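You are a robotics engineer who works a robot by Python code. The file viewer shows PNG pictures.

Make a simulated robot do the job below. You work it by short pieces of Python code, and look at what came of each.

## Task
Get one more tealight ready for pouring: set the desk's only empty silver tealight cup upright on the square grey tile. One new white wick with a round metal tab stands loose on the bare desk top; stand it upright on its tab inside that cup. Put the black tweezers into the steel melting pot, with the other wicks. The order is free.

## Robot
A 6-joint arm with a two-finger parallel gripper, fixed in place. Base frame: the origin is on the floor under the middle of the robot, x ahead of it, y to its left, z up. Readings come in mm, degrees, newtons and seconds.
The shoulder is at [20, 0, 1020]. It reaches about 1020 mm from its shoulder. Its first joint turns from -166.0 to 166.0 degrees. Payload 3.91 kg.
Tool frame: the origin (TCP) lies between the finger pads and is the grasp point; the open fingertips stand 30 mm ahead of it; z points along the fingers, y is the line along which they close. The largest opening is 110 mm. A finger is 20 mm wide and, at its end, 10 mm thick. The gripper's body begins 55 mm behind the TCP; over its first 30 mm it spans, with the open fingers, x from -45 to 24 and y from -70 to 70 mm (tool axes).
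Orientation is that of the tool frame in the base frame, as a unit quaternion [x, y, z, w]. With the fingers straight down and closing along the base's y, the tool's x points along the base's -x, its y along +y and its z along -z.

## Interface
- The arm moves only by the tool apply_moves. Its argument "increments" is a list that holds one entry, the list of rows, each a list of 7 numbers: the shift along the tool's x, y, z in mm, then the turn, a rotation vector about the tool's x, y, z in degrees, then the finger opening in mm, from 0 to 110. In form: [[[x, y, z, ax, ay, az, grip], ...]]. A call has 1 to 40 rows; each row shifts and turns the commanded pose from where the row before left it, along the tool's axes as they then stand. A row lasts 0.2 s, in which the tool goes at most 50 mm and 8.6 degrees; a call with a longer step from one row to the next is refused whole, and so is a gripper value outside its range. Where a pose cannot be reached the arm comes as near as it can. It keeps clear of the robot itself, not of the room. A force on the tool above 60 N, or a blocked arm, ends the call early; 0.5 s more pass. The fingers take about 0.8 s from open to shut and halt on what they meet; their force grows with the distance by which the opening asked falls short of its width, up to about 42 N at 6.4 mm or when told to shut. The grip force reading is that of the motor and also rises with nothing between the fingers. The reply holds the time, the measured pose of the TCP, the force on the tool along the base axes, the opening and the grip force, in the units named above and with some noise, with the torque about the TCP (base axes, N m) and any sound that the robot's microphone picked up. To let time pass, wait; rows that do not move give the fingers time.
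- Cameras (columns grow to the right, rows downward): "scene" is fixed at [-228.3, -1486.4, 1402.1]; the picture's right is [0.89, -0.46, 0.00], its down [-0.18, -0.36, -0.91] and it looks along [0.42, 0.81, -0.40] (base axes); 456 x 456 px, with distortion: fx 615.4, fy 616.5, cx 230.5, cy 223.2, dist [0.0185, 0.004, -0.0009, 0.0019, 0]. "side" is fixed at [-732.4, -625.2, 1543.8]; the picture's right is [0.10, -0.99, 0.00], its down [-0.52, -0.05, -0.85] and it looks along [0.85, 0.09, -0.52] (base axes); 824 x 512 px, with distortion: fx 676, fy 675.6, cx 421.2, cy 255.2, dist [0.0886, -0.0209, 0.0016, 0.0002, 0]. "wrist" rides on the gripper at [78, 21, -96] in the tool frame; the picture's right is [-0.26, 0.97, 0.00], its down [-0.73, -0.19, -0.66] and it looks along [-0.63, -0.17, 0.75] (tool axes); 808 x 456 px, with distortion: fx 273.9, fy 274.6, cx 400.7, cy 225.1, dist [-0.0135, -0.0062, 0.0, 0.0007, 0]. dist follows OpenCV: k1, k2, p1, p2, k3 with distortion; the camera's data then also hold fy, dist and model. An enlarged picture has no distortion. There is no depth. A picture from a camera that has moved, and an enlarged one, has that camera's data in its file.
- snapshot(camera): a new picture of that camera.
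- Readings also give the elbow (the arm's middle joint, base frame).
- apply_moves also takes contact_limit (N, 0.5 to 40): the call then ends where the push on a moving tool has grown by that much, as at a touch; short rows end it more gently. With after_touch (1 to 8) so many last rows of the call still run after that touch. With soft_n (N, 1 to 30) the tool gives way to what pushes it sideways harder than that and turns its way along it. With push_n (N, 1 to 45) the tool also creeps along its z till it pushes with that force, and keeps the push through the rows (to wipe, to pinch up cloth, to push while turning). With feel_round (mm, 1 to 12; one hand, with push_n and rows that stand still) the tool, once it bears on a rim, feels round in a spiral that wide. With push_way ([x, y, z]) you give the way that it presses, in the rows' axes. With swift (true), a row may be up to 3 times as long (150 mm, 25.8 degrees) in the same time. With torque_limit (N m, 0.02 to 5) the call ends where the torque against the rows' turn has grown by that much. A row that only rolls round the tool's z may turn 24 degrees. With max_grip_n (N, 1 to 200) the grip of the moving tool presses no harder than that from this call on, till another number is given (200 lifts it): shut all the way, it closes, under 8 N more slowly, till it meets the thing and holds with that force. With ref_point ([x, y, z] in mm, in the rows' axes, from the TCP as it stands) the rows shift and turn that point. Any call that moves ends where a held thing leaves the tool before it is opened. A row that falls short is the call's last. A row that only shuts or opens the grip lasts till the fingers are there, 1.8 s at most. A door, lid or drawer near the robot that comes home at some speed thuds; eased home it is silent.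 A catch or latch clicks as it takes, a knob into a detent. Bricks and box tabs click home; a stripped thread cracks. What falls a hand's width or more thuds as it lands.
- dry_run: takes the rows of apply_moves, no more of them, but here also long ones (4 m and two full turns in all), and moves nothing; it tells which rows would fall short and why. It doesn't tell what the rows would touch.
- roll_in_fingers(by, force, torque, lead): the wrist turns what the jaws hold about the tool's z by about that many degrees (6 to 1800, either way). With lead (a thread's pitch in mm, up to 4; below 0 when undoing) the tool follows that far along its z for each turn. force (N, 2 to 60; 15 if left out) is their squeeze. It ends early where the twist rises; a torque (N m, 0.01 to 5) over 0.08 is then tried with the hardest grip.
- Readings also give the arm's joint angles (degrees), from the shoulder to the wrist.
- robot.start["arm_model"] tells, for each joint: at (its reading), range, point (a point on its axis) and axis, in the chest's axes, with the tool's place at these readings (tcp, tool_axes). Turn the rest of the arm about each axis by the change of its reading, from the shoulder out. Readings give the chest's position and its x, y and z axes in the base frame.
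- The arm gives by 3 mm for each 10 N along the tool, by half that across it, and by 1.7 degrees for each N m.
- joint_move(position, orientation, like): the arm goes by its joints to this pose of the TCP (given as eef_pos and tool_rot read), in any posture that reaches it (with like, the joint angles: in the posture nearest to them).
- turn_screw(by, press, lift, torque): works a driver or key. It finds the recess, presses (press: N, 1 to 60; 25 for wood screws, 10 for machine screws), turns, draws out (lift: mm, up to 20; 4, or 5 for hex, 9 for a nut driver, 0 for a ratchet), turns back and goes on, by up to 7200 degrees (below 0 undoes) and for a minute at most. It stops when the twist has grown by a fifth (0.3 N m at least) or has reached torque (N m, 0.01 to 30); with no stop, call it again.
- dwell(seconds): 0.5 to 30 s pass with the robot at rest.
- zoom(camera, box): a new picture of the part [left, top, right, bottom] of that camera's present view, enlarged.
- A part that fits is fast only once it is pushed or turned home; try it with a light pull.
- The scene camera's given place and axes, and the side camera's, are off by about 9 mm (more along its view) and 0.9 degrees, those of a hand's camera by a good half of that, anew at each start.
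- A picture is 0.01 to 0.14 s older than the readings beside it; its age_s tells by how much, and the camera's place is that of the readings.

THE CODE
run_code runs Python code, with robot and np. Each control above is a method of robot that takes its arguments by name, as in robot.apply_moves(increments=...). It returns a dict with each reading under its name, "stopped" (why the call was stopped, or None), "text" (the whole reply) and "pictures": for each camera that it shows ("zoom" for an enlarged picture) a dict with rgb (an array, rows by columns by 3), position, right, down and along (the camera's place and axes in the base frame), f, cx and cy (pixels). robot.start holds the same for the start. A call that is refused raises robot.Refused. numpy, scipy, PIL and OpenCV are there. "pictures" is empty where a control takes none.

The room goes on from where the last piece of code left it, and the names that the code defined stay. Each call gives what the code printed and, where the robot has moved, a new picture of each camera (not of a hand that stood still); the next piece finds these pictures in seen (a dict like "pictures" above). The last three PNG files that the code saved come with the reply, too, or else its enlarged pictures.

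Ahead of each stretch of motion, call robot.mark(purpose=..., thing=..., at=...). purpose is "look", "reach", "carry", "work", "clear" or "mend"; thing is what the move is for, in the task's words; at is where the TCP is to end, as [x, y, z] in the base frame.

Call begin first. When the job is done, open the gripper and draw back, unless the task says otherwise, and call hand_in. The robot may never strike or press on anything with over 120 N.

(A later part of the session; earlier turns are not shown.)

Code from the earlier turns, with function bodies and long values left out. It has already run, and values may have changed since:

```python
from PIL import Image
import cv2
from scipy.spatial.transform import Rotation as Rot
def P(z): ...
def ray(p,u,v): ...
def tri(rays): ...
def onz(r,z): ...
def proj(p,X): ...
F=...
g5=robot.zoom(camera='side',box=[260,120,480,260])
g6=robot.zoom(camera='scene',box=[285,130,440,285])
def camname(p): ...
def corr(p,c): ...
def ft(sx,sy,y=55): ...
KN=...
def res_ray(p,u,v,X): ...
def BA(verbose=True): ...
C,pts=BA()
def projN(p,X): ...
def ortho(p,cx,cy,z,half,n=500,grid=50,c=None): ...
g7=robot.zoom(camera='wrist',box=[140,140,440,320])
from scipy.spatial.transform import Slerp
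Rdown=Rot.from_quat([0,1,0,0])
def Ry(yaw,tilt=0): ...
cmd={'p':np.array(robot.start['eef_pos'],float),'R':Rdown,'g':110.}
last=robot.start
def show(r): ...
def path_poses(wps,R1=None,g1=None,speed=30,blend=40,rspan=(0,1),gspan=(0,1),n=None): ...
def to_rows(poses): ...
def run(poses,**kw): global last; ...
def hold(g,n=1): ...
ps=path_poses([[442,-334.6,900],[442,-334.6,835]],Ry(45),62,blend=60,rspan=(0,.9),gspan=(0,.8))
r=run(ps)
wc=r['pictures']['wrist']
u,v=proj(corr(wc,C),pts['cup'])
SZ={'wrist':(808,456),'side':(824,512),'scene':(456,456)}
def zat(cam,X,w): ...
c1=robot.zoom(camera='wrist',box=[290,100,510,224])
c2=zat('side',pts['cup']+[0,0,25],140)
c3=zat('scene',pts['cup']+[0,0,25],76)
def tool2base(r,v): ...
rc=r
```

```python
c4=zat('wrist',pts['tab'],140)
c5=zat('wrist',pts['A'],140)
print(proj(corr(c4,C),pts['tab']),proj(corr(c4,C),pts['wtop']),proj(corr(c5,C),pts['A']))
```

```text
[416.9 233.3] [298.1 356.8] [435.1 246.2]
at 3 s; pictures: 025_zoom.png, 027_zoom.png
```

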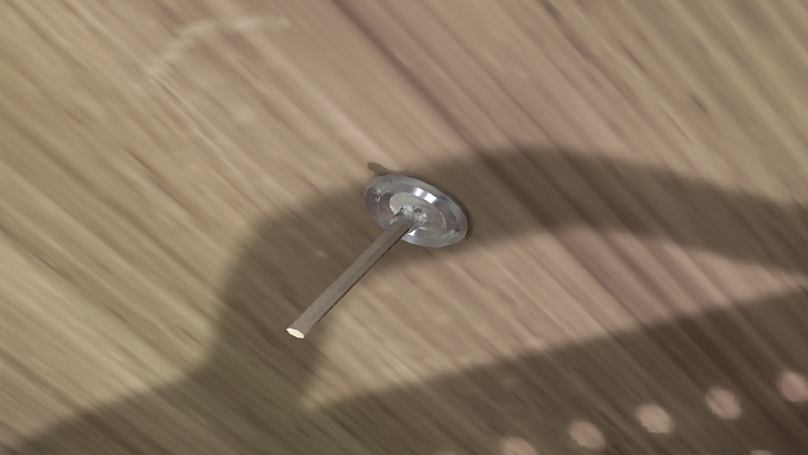

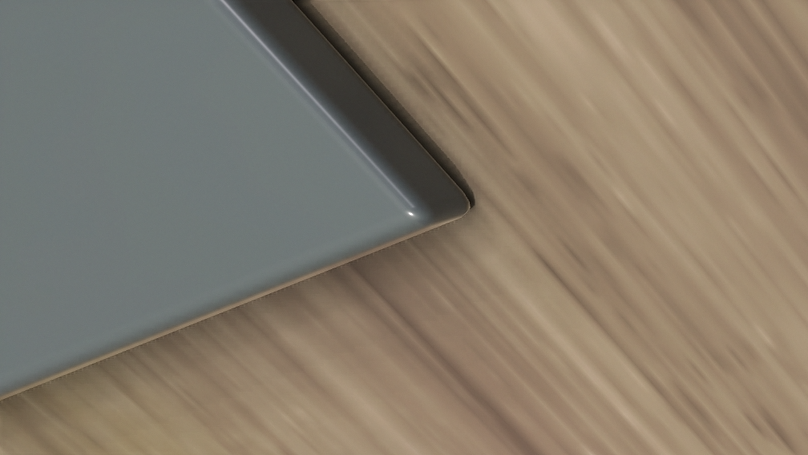

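```python
for i in range(3):
    s=robot.snapshot(camera='wrist'); print(s['text'], s['pictures']['wrist']['position'], s['pictures']['wrist']['along'].tolist())
print(seen['wrist']['position'], P(c4)['position'])
F['cup'].append((c1,395,170)); F['tab'].append((c4,414,212)); F['wtop'].append((c4,295,333)); F['A'].append((c5,422,220))
KN+=[(c1,151,315,tool2base(rc,[9.8,-31.25,30]),.8),(c1,207,416,tool2base(rc,[-9.8,-31.25,30]),.8),(c1,612,197,tool2base(rc,[9.8,31.25,30]),.8),
 (c2,468,184,tool2base(rc,[-9.8,-31.25,30]),1),(c2,499,206,tool2base(rc,[9.8,-31.25,30]),1),(c2,347,267,tool2base(rc,[9.8,31.25,30]),1),
 (c3,305,222,tool2base(rc,[9.8,-31.25,30]),1),(c3,149,199,tool2base(rc,[9.8,31.25,30]),1),(c3,163,181,tool2base(rc,[-9.8,31.25,30]),1)]
C,pts=BA()
print([res_ray(corr(p,C),u,v,X) for p,u,v,X,s in KN])
```

```text
taken [ 373.1 -375.6  928.7] [0.5688, 0.328, -0.7542]
taken [ 373.1 -375.6  928.7] [0.5688, 0.328, -0.7542]
taken [ 373.1 -375.6  928.7] [0.5688, 0.328, -0.7542]
[ 373.1 -375.6  928.7] [ 373.1 -375.6  928.7]
cost 25.363128805799835
[[1.49, 3.92, -1.99, 0.05, 0.04, -0.59], [0.03, -1.69, -3.91, 0.18, -0.11, 0.29], [3.57, -1.78, 10.33, 0.26, -0.45, 0.7]]
tab [ 577.5 -460.4  749.9] [1.  0.6 0.9] [0.3, 0.3, 0.2, 0.2]
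wtop [ 579.2 -460.9  774.1] [0.9 0.6 0.8] [0.1, 0.4, 0.1, 0.4]
cup [ 439.8 -335.8  764.5] [0.7 0.6 0.8] [0.6, 0.1, 0.5, 0.8]
A [ 488.6 -495.5  755.6] [0.8 0.7 0.8] [0.1, 0.4, 0.3, 0.5]
B [ 593.  -599.7  755.6] [1.2 0.9 0.9] [1.0, 0.2, 0.9]
C [ 488.6 -705.7  755.6] [1.2 0.9 0.9] [0.8, 0.5, 0.4]
D [ 384.  -600.3  755.8] [1.  0.8 0.9] [0.9, 0.5, 0.9]
twend [ 123.9 -586.3  755.6] [1.4 1.3 1.5] [0.0, 0.0]
twt1 [  64.8 -695.5  753.7] [1.5 1.4 1.6] [0.2, 0.2]
twt2 [  75.4 -700.2  753.2] [1.5 1.4 1.6] [0.3, 0.3]
spot [ 209.4 -623.3  748.7] [1.2 1.1 1. ] [0.0, 0.0]
spoon [ 158.4 -610.8  749.5] [1.4 1.3 1.5] [0.8, 0.8]
potc [ 354.  -768.   804.9] [4.3 2.8 3.7] [0.7, 0.7]
hand [ 281.2 -582.7  817.6] [5.2 4.2 4.7] [3.5, 3.5]
bh [ 615.  -434.1  907.2] [13.5  9.3  8.5] [2.1, 2.1]
spot2 [ 561.1 -715.1  748.7] [1.4 1.1 1. ] [0.3, 0.3]
[array([ 0.3, -0.5,  0. ]), array([ 0.6, -0.9,  0.5]), array([-0.2,  0.8,  0.3]), array([ 0.5, -0.2,  0.3]), array([-0. , -0.1, -0.3]), array([-1. ,  0.6,  0.4]), array([-0.2, -0.3, -0.2]), array([-0.1, -0.3, -0.2]), array([-0.4, -0.1, -0.2]), array([0.6, 0. , 0.4]), array([-0.7,  0.6, -0.4]), array([-0.1,  1. ,  0.1]), array([-0.1, -0.2, -0.1]), array([-0.4,  0.7, -0.4]), array([-0.4,  0.7, -0.4]), array([ 0.1, -0.4, -0. ]), array([-0.6,  0.5,  0.2]), array([ 0.4, -0.3, -0.1]), array([ 0.5, -0.2,  0.2])]
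at 3 s; pictures: none, as the robot has not moved
```

```python
robot.mark(purpose='reach',thing='empty silver tealight cup',at=[440,-335.7,784.5])
ps=path_poses([[439.8,-335.8,784.5]],g1=56,speed=12)
ps+=[(ps[-1][0],ps[-1][1],0)]
r=run(ps,max_grip_n=5)
print(r['text'])
d1=robot.zoom(camera='wrist',box=[290,120,510,244])
d2=zat('side',pts['cup']+[0,0,10],140)
d3=zat('scene',pts['cup']+[0,0,10],76)
rd=r
```

```text
t 6.4 stopped None pos [439.4, -336.0, 783.1] cmd [ 439.8 -335.8  784.5] rot err [0.11, 0.04, -0.08] F [1.4, 0.5, -1.2] w 35.8 gf 15.8 J [38.7, 49.9, 0.0, 89.8, 0.1, 40.4, -83.7]
time: 6.4
eef_pos: [439.4, -336.0, 783.1]
tool_rot: [-0.382, 0.924, 0.001, 0.0]
ft_force: [1.4, 0.5, -1.2]
wrist_torque: [0.02, -0.01, -0.02]
gripper_width: 35.8
gripper_force: 15.8
joint angles: [38.7, 49.9, 0.0, 89.8, 0.1, 40.4, -83.7]
elbow: [256.4, -188.5, 1315.5]
joints allow a turn about the tool's z of: [250.0, -90.0]
chest position: [-0.6, 0.4, 1019.5]
chest axes: [[1.0, 0.0, 0.0], [0.0, 1.0, 0.0], [0.0, 0.0, 1.0]]
at 6 s; pictures: scene, wrist, side, 032_zoom.png, 033_zoom.png, 034_zoom.png
```

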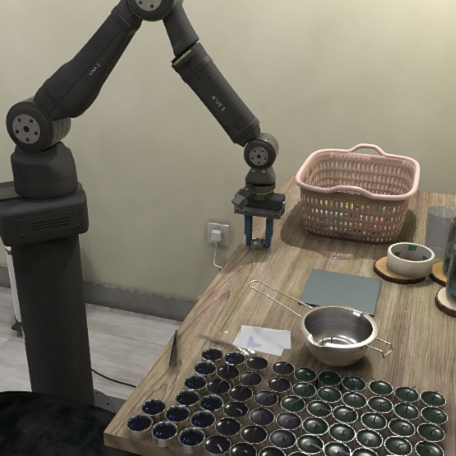

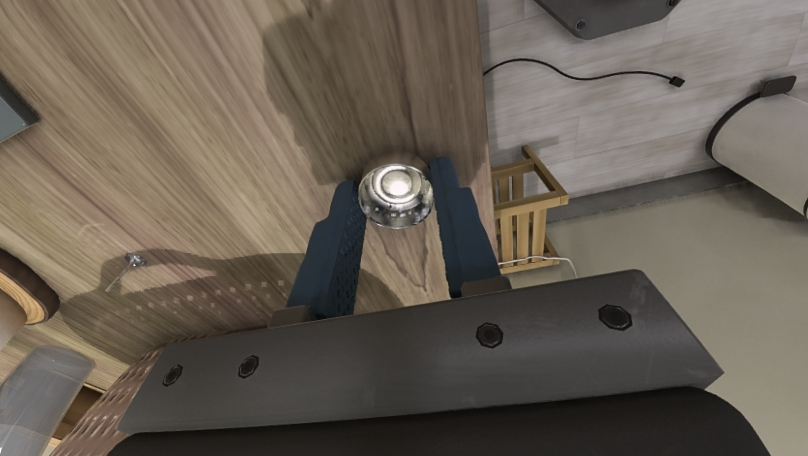

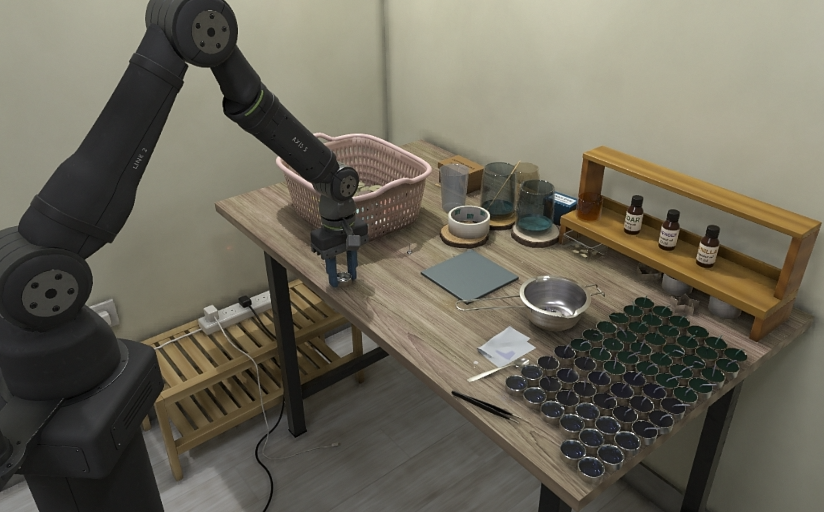

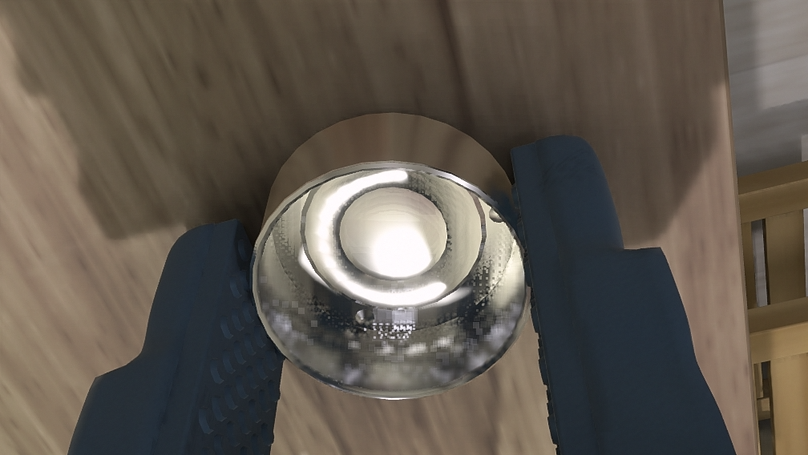

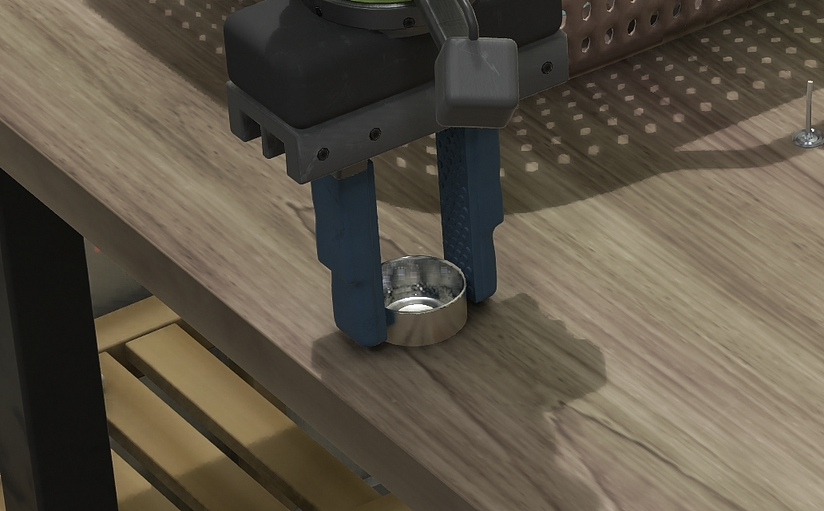

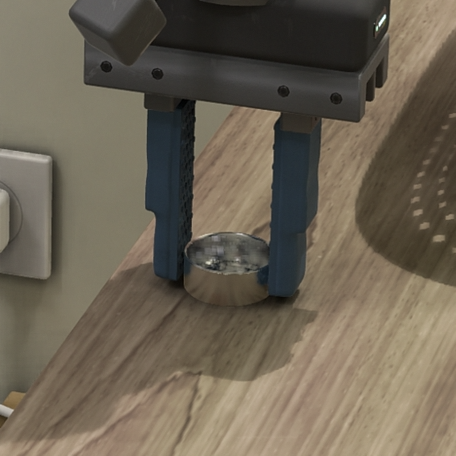

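```python
d4=zat('wrist',pts['tab']+[0,0,10],140)
robot.mark(purpose='carry',thing='empty silver tealight cup',at=[488.6,-600.3,791])
ps=path_poses([[439.8,-335.8,835],[488.6,-600.3,835],[488.6,-600.3,798]],blend=45,speed=26)
r=run(ps)
if not r['stopped']:
    ps=[(np.array([488.6,-600.3,z]),cmd['R'],0) for z in (796,794.5,793.2,792.2,791.4,790.8)]
    r=run(ps,contact_limit=2.5)
re=r
e1=robot.zoom(camera='wrist',box=[290,120,510,244])
e2=zat('side',[488.6,-600.3,775],140)
e3=zat('scene',[488.6,-600.3,775],76)
Image.fromarray(np.vstack([P(d4)['rgb'],P(e1)['rgb']])).save('a.png');Image.fromarray(P(e2)['rgb']).save('b.png');Image.fromarray(P(e3)['rgb']).save('c.png')
```

```text
t 9.3 stopped None pos [488.3, -601.6, 796.3] cmd [ 488.6 -600.3  798. ] rot err [0.21, 0.09, -0.08] F [-0.3, -0.2, -0.3] w 36.3 gf 5.0 J [52.1, 74.1, 0.0, 35.4, 0.0, 70.7, -97.1]
t 11.3 stopped stopped in row 6: the force on the tool changed by as much as was asked; the commanded pose now lies on the row's line, as far along as the tool got pos [488.9, -601.1, 791.4] cmd [ 488.9 -601.1  791.4] rot err [0.0, 0.0, 0.0] F [0.2, -1.2, 0.1] w 36.3 gf 4.7 J [52.0, 74.5, 0.0, 35.5, 0.0, 70.2, -97.0]
at 11 s; pictures: scene, wrist, side, a.png, b.png, c.png
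```

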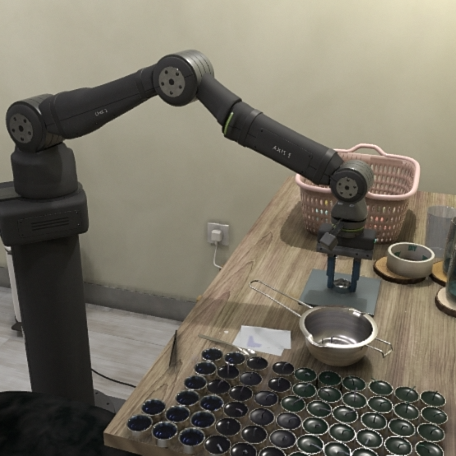

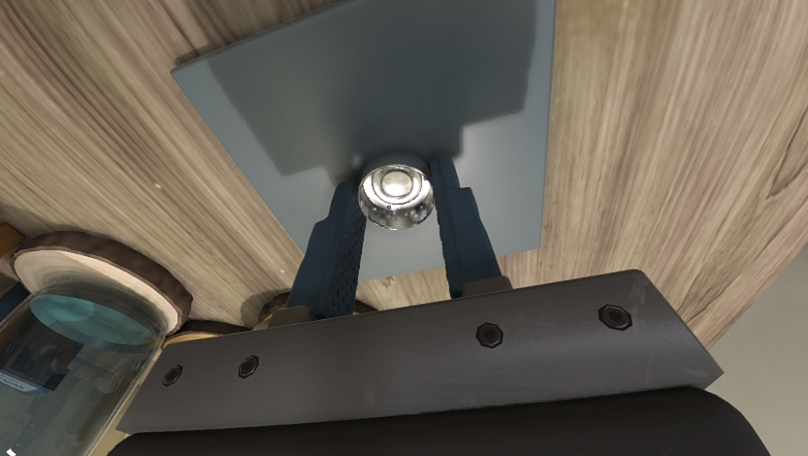

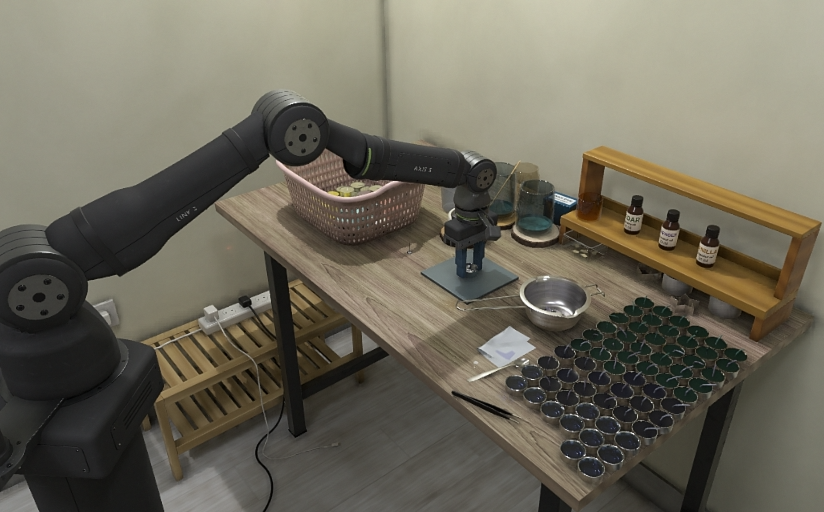

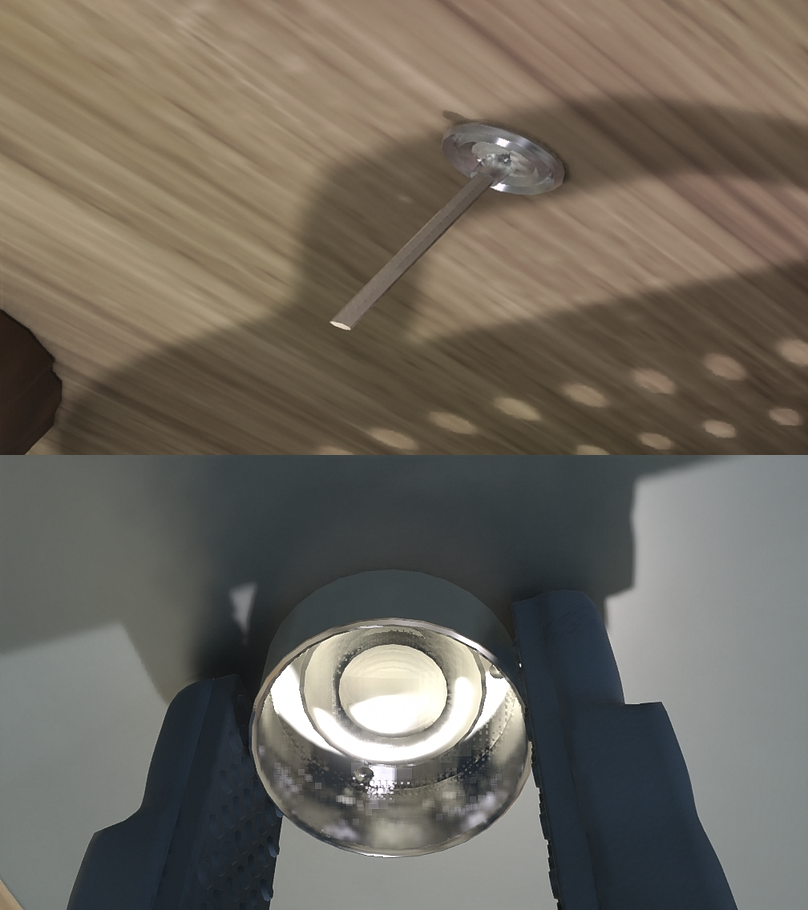

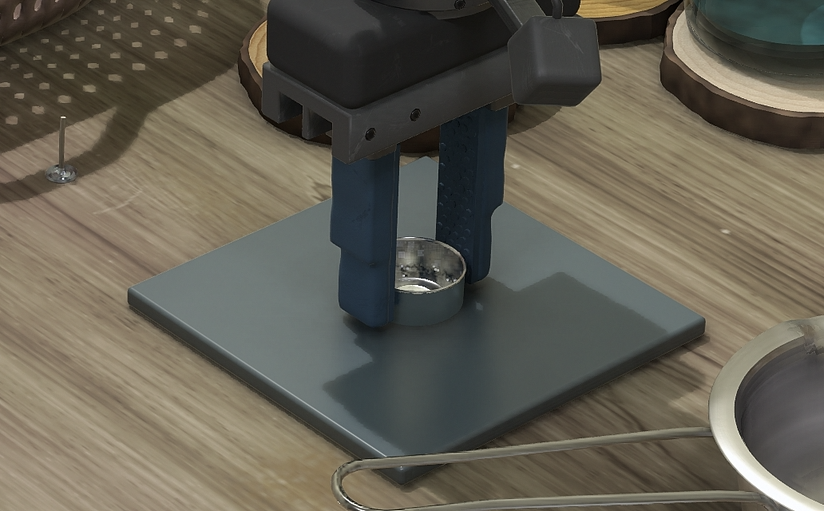

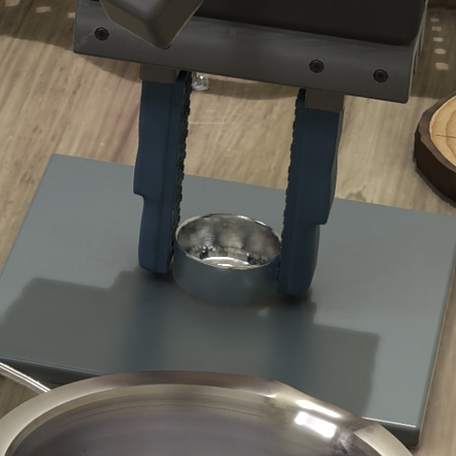

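```python
cmd['p']=np.array([488.6,-600.3,792.3]);cmd['R']=Ry(45)
robot.mark(purpose='clear',thing='empty silver tealight cup',at=[488.6,-600.3,830])
r=run(hold(52,1))
Rw=Ry(45,-8); print(Rw.apply([0,0,1]))
def tcp_for(tip,R): return np.array(tip,float)-R.apply([0,0,30])
hov=tcp_for([578.9,-460.8,788],Rw)
robot.mark(purpose='reach',thing='new white wick',at=list(tcp_for([578.9,-460.8,767.5],Rw)))
ps=path_poses([[488.6,-600.3,842],[hov[0],hov[1],842],hov],Rw,26,speed=20,blend=25,rspan=(.2,.85),gspan=(.25,.8))
print(robot.dry_run(increments=[to_rows(ps)])['text'])
r=run(ps);rf=r
f1=robot.zoom(camera='wrist',box=[325,125,465,204])
f2=zat('side',pts['wtop'],140)
f3=zat('scene',pts['wtop'],76)
for g in (f1,f2,f3):
    print([(sy,sx,proj(corr(g,C),tool2base(r,[sx*9.8,sy*r['gripper_width']/2,30]))) for sy in(-1,1) for sx in (-1,1)],proj(corr(g,C),pts['wtop']),proj(corr(g,C),pts['tab']))
```

```text
t 12.0 stopped None pos [488.9, -601.1, 791.4] cmd [ 488.6 -600.3  792.3] rot err [0.11, 0.04, -0.08] F [-0.1, 0.0, 0.7] w 52.6 gf 0.0 J [52.0, 74.5, 0.0, 35.5, 0.0, 70.2, -97.0]
mean force: [0.18, 0.19, 0.37]
[ 0.1  0.1 -1. ]
every row is in reach
t 14.8 stopped None pos [577.3, -464.4, 816.1] cmd [ 575.9 -463.8  817.7] rot err [0.01, -0.19, -0.21] F [0.4, 0.1, 2.0] w 27.7 gf 0.0 J [42.1, 66.5, 0.0, 48.5, 8.8, 64.9, -90.7]
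[(-1, -1, array([287.4, 477.3])), (-1, 1, array([210.7, 299.1])), (1, -1, array([580.5, 409.3])), (1, 1, array([529. , 217.9]))] [408.4 262.1] [414.3 104.1]
[(-1, -1, array([429.7, 205.3])), (-1, 1, array([461.1, 230.8])), (1, -1, array([372.9, 228.1])), (1, 1, array([404.2, 254.1]))] [415.8 258.5] [414.9 314.8]
[(-1, -1, array([279.1, 192.4])), (-1, 1, array([270.8, 219.6])), (1, -1, array([207.5, 182.3])), (1, 1, array([198.4, 209.2]))] [233.1 229.4] [223.7 286. ]
at 15 s; pictures: scene, wrist, side, 047_zoom.png, 048_zoom.png, 049_zoom.png
```

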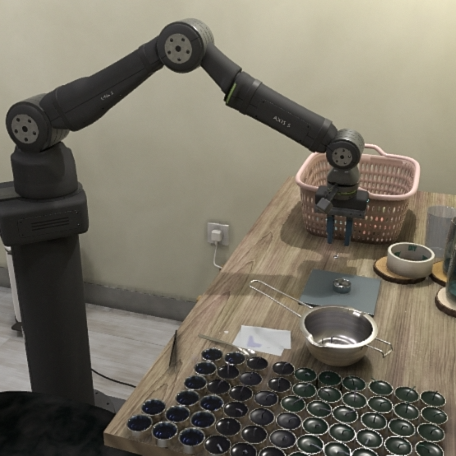

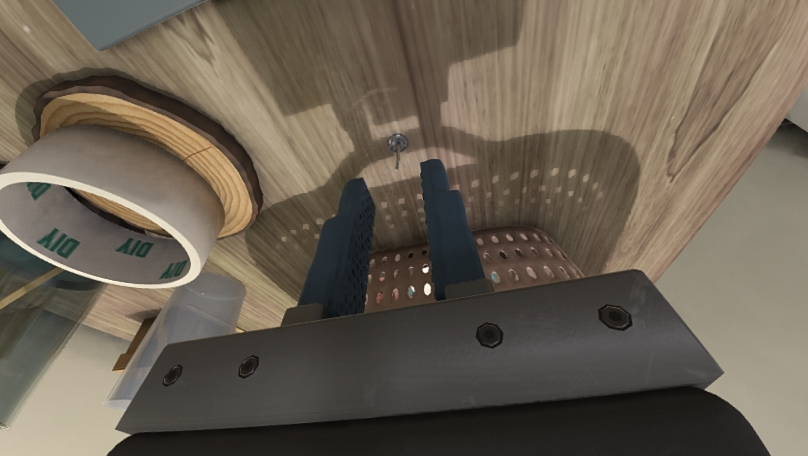

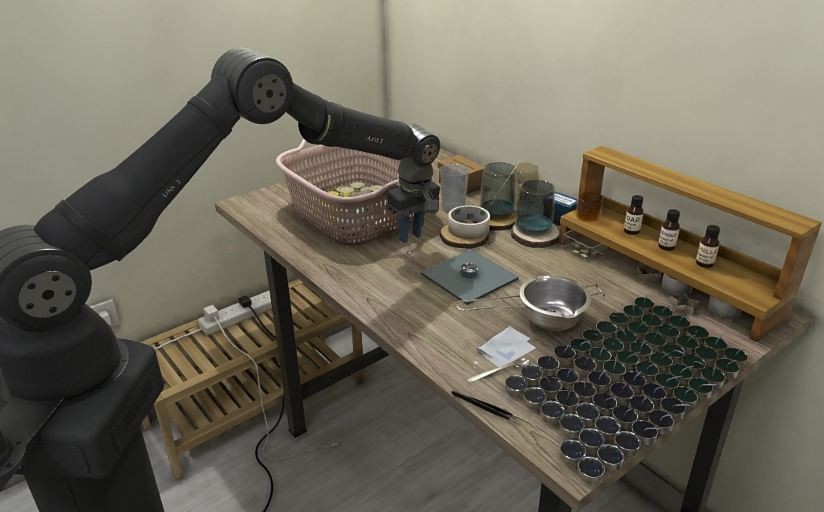

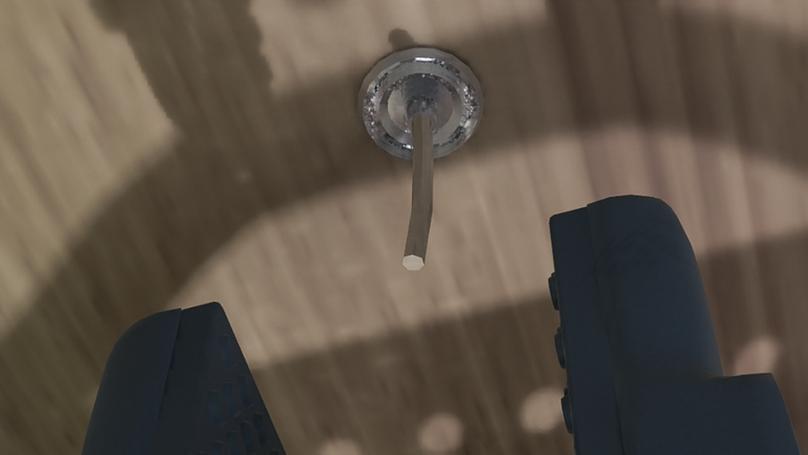

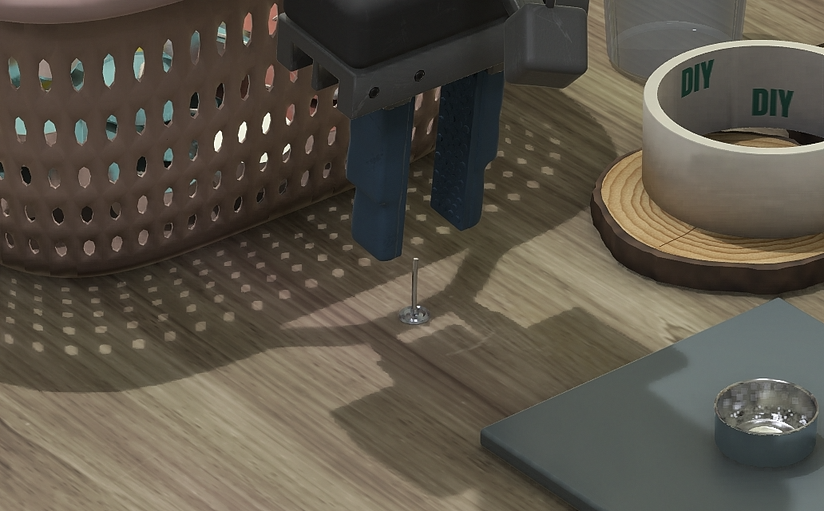

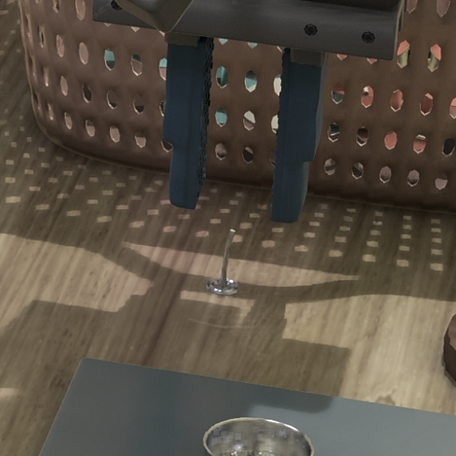

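```python
f4=zat('side',[488.6,-600.3,768],140); f5=zat('scene',[488.6,-600.3,768],76)
F['tab']+=[(f1,421,104),(d4,502,159),(f2,414,315),(f3,223,286)]
F['wtop']+=[(f1,413,263),(d4,340,325),(f2,415.5,259),(f3,232.5,230.5)]
F['kink']=[(f1,421,214),(f2,415,276),(f3,226.5,249)]
w=rf['gripper_width']/2
KN+=[(f1,218,302,tool2base(rf,[9.8,-w,30]),.6),(f1,549,217,tool2base(rf,[9.8,w,30]),.6),
(f2,431,206,tool2base(rf,[-9.8,-w,30]),.8),(f2,461,231,tool2base(rf,[9.8,-w,30]),.8),(f2,402,255,tool2base(rf,[9.8,w,30]),.8),
(f3,271,220,tool2base(rf,[9.8,-w,30]),.8),(f3,194,209,tool2base(rf,[9.8,w,30]),.8)]
C,pts=BA()
def base2tool(r,X): return Rot.from_quat(r['tool_rot']).inv().apply(np.array(X)-r['eef_pos'])
for k in ('tab','kink','wtop'):
    X=tri([ray(corr(p,C),u,v) for p,u,v in F[k] if any(p is q for q in (f1,f2,f3))])
    print(k,X,base2tool(rf,X[0]))
a=tri([ray(corr(p,C),u,v) for p,u,v in [(f1,218,302),(f2,461,231),(f3,271,220)]]);b=tri([ray(corr(p,C),u,v) for p,u,v in [(f1,549,217),(f2,402,255),(f3,194,209)]])
print(base2tool(rf,a[0]),base2tool(rf,b[0]),a[1],b[1]); print('tip',tool2base(rf,[0,0,30]))
def up(z,box,k=4):
    im=P(z)['rgb'][box[1]:box[3],box[0]:box[2]];return cv2.resize(im,None,fx=k,fy=k,interpolation=cv2.INTER_CUBIC)
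Image.fromarray(np.hstack([up(f4,[332,180,492,330]),up(f5,[150,150,310,300])])).save('a.png')
```

```text
cost 34.27200524308528
[[2.03, 3.58, -2.94, 0.04, 0.03, -0.62], [0.97, -1.63, -3.81, 0.18, -0.15, 0.27], [2.99, -1.73, 10.11, 0.27, -0.36, 0.67]]
tab [ 577.8 -460.2  749.6] [0.6 0.4 0.6] [0.3, 0.6, 0.4, 0.5, 0.4, 0.8, 0.2, 0.2]
wtop [ 579.7 -460.8  773.7] [0.6 0.4 0.6] [0.2, 0.7, 0.2, 0.4, 0.2, 0.8, 0.0, 0.1]
cup [ 440.  -336.   764.4] [0.6 0.5 0.7] [0.6, 0.1, 0.5, 0.9]
A [ 489.  -495.6  755.4] [0.7 0.6 0.6] [0.2, 0.3, 0.4, 0.7]
B [ 593.6 -599.7  755.3] [0.9 0.7 0.7] [0.9, 0.2, 0.9]
C [ 489.3 -705.7  755.4] [1.  0.7 0.7] [0.9, 0.6, 0.4]
D [ 384.6 -600.4  755.6] [0.9 0.8 0.7] [1.0, 0.6, 0.9]
twend [ 124.2 -586.6  755.4] [1.4 1.3 1.4] [0.0, 0.0]
twt1 [  65.1 -695.9  753.5] [1.5 1.3 1.6] [0.1, 0.1]
twt2 [  75.7 -700.5  753. ] [1.5 1.3 1.5] [0.2, 0.2]
spot [ 209.9 -623.5  748.4] [1.2 1.1 0.8] [0.0, 0.0]
spoon [ 158.7 -611.   749.3] [1.4 1.2 1.4] [0.9, 0.9]
potc [ 354.7 -768.1  804.7] [4.3 2.8 3.7] [0.8, 0.8]
hand [ 281.6 -582.8  817.5] [5.2 4.1 4.7] [3.5, 3.5]
bh [ 615.5 -434.   907.1] [13.5  9.3  8.5] [2.0, 2.0]
spot2 [ 561.9 -715.1  748.4] [1.2 0.9 0.9] [0.3, 0.3]
kink [ 578.5 -460.3  766.4] [1.1 0.7 1. ] [0.5, 0.5, 0.8]
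tab (array([ 577.6, -460.2,  749.7]), [0.3, 0.1, 0.2]) [ 6.2  2.9 66.2]
kink (array([ 578.5, -460.3,  766.4]), [0.5, 0.5, 0.8]) [ 3.3  2.2 49.7]
wtop (array([ 579.6, -460.7,  773.7]), [0.1, 0.1, 0.1]) [ 1.8  1.  42.6]
[  9.2 -14.2  30.4] [ 9.8 15.1 29.9] [0.3, 0.2, 0.2] [0.2, 0.1, 0.1]
tip [ 580.4 -461.5  786.4]
at 15 s; pictures: a.png
```

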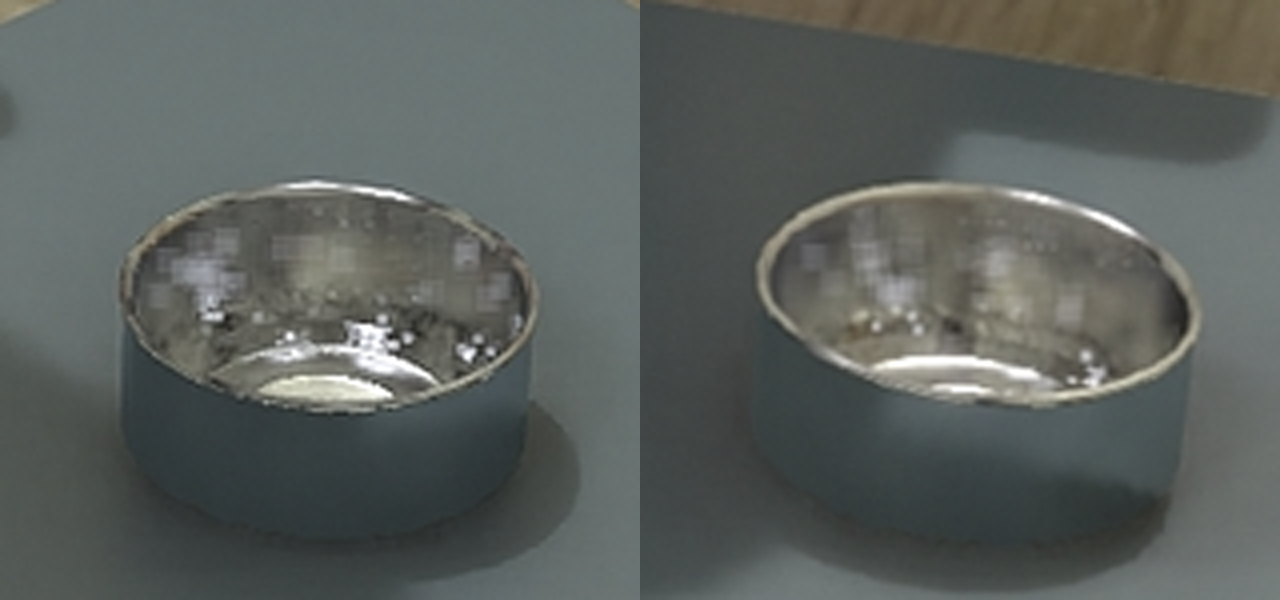

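```python
cupX=tri([ray(corr(f4,C),332+329/4-.4,180+296/4-.4),ray(corr(f5,C),150+(978-640)/4-.4,150+294/4-.4)]);print(cupX)
tgt=cmd['p']+[-1.3,0.8,-21]
robot.mark(purpose='reach',thing='new white wick',at=list(tgt))
ps=path_poses([tgt],g1=16,n=4,gspan=(0,.1))
ps+=[(ps[-1][0],ps[-1][1],0)]
r=run(ps,max_grip_n=6);rg=r
h1=robot.zoom(camera='wrist',box=[325,135,465,214])
h2=zat('side',pts['wtop'],140)
h3=zat('scene',pts['wtop'],76)
print(tool2base(r,[0,0,30]))
```

```text
(array([ 490.1, -599.6,  771.4]), [0.0, 0.0])
t 16.9 stopped None pos [575.1, -463.3, 797.3] cmd [ 574.6 -463.   796.7] rot err [0.07, -0.04, -0.2] F [-0.1, 0.3, 0.7] w 0.7 gf 9.1 J [42.1, 67.8, 0.0, 48.9, 9.0, 63.2, -91.0]
[ 578.1 -460.3  767.6]
at 17 s; pictures: scene, wrist, side, 054_zoom.png, 055_zoom.png, 056_zoom.png
```

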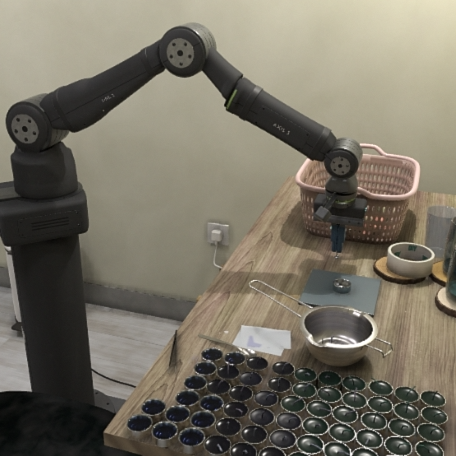

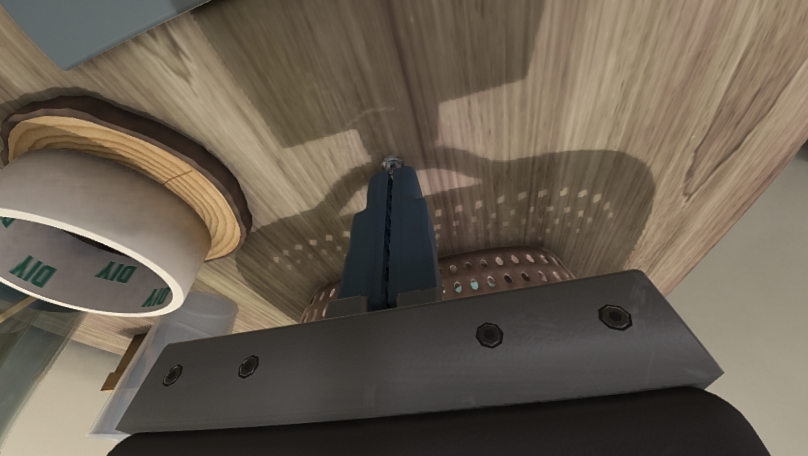

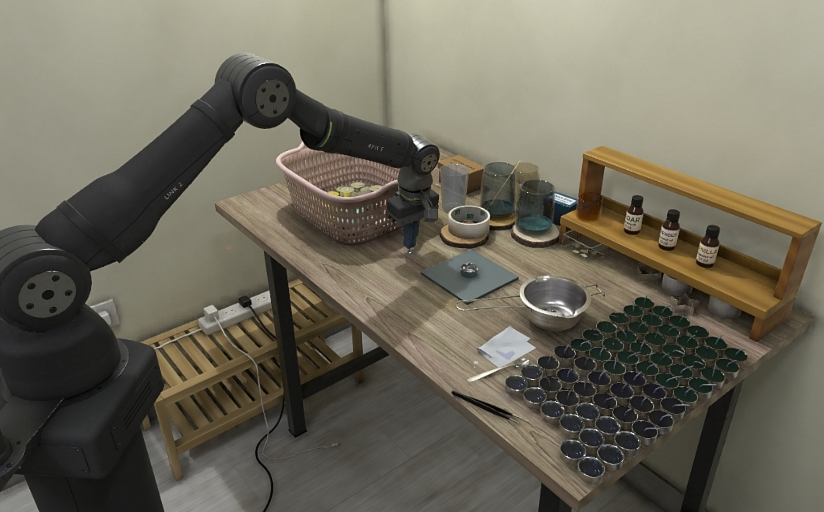

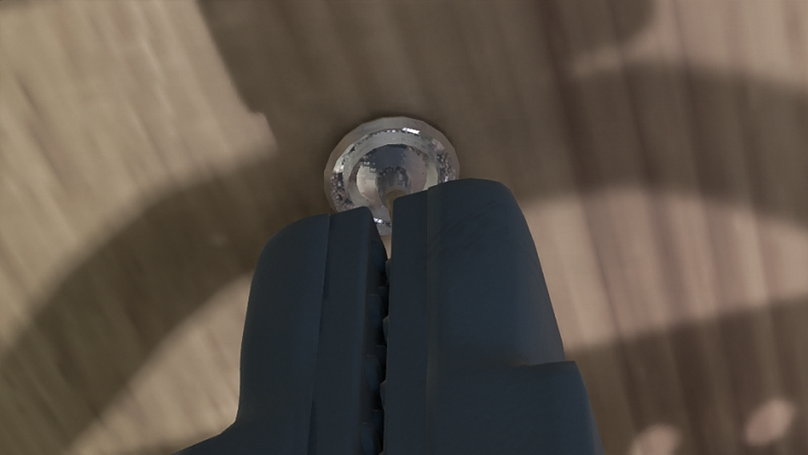

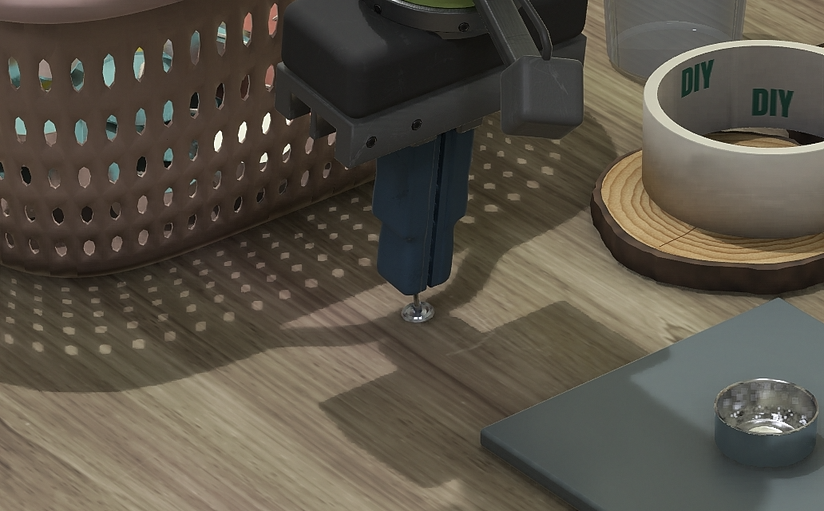

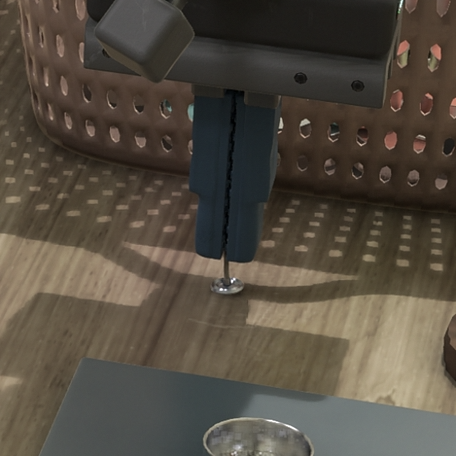

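```python
T=tri([ray(corr(p,C),u,v) for p,u,v in [(h1,391,178),(h2,417.5,312.5),(h3,227,285.5)]]);print(T,base2tool(rg,T[0]))
tabT=base2tool(rg,T[0])
off=Rw.apply(tabT)
hov=np.array([490.1,-599.6,782])-off
robot.mark(purpose='carry',thing='new white wick',at=list(np.array([490.1,-599.6,758.3])-off))
p0=cmd['p']
ps=path_poses([[p0[0],p0[1],850],[hov[0],hov[1],850],hov],speed=18,blend=28)
r=run(ps);ri=r
i1=robot.zoom(camera='wrist',box=[305,110,485,212])
i2=zat('side',[490,-600,778],140)
i3=zat('scene',[490,-600,778],76)
for g in (i1,i2,i3): print(proj(corr(g,C),tool2base(r,tabT)),proj(corr(g,C),cupX[0]),proj(corr(g,C),cupX[0]-[0,0,15]))
```

```text
(array([ 578.3, -461.8,  750.4]), [0.5, 0.4, 0.2]) [ 3.3 -1.3 46.9]
t 19.8 stopped None pos [485.3, -599.2, 828.3] cmd [ 486.9 -601.   828.9] rot err [0.07, -0.04, -0.2] F [-0.3, -0.3, -0.1] w 0.7 gf 8.6 J [54.3, 72.1, 0.0, 35.1, 8.2, 74.4, -101.5]
[397.5 253.2] [377.3 209. ] [375.7 145. ]
[409.7 255.3] [414.1 276.8] [412.8 311.5]
[223.8 220. ] [228.2 246.9] [224.6 284.8]
at 20 s; pictures: scene, wrist, side, 059_zoom.png, 060_zoom.png, 061_zoom.png
```

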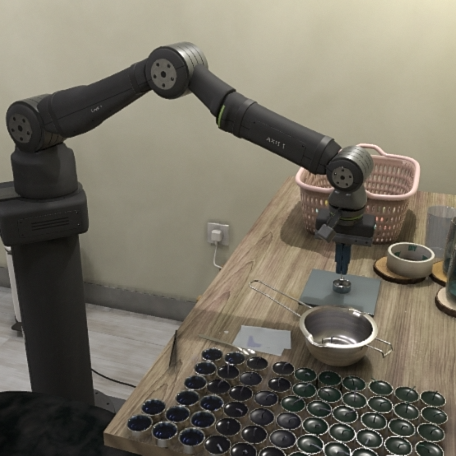

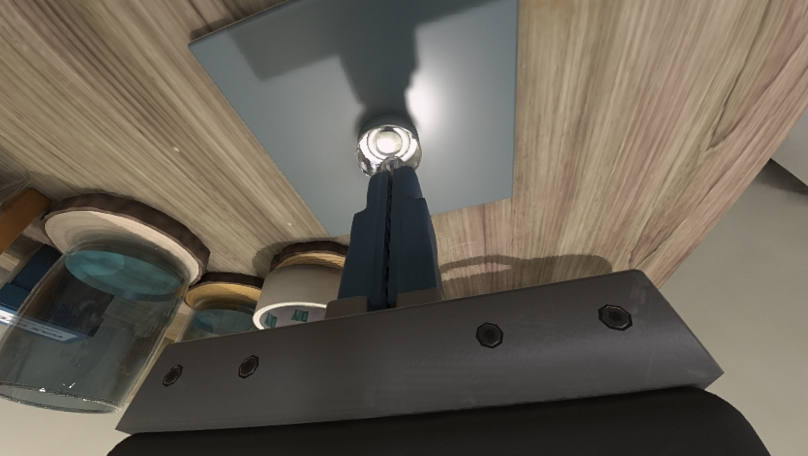

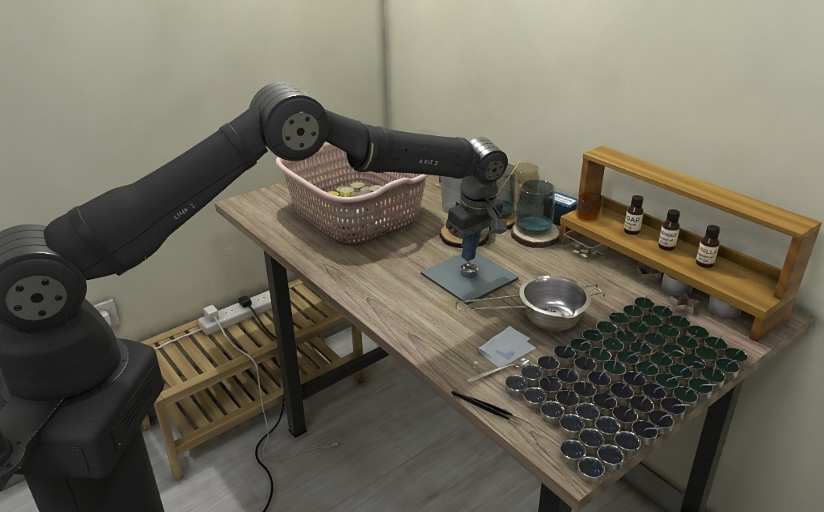

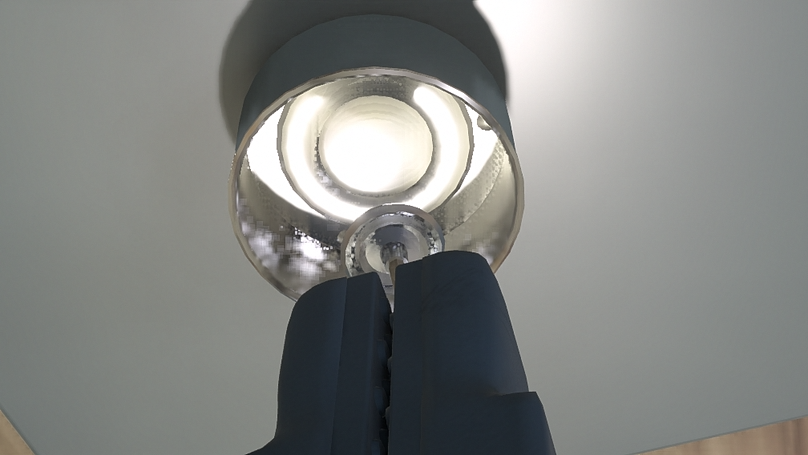

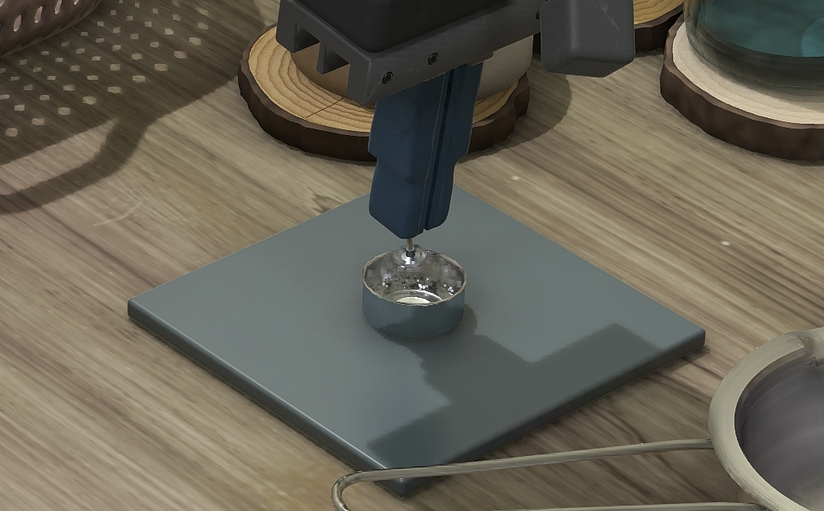

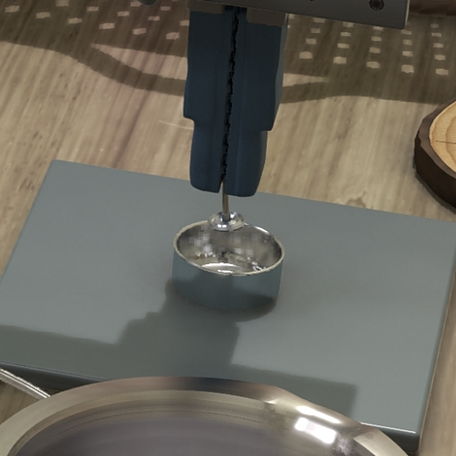

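```python
T=tri([ray(corr(p,C),u,v) for p,u,v in [(i1,392,252),(i2,410,256),(i3,227,221)]]);print(T)
tgt=cmd['p']+[0.4,-0.6,-23.8]
robot.mark(purpose='carry',thing='new white wick',at=list(tgt))
r=run(path_poses([tgt],n=7),contact_limit=2.5);rj=r
j1=robot.zoom(camera='wrist',box=[305,110,485,212])
j2=zat('side',[490,-600,778],140)
j3=zat('scene',[490,-600,778],76)
print(tool2base(r,tabT))
for g in (j1,j2,j3): print(proj(corr(g,C),tool2base(r,tabT)),proj(corr(g,C),cupX[0]),proj(corr(g,C),cupX[0]-[0,0,15]))
```

```text
(array([ 489.4, -598. ,  780.7]), [0.3, 0.1, 0.4])
t 21.9 stopped stopped in row 7: the force on the tool changed by as much as was asked; the commanded pose now lies on the row's line, as far along as the tool got pos [487.1, -602.1, 805.7] cmd [ 487.1 -602.1  805.7] rot err [0.0, 0.0, 0.0] F [-0.5, -0.2, 1.2] w 0.7 gf 8.8 J [54.3, 74.2, 0.0, 34.1, 8.2, 73.2, -101.6]
[ 490.3 -600.6  758.8]
[392.1 250.4] [403.7 317.6] [400.2 240.1]
[416.  305.6] [414.1 276.8] [412.8 311.5]
[227.6 279.8] [228.2 246.9] [224.6 284.8]
at 22 s; pictures: scene, wrist, side, 064_zoom.png, 065_zoom.png, 066_zoom.png
```

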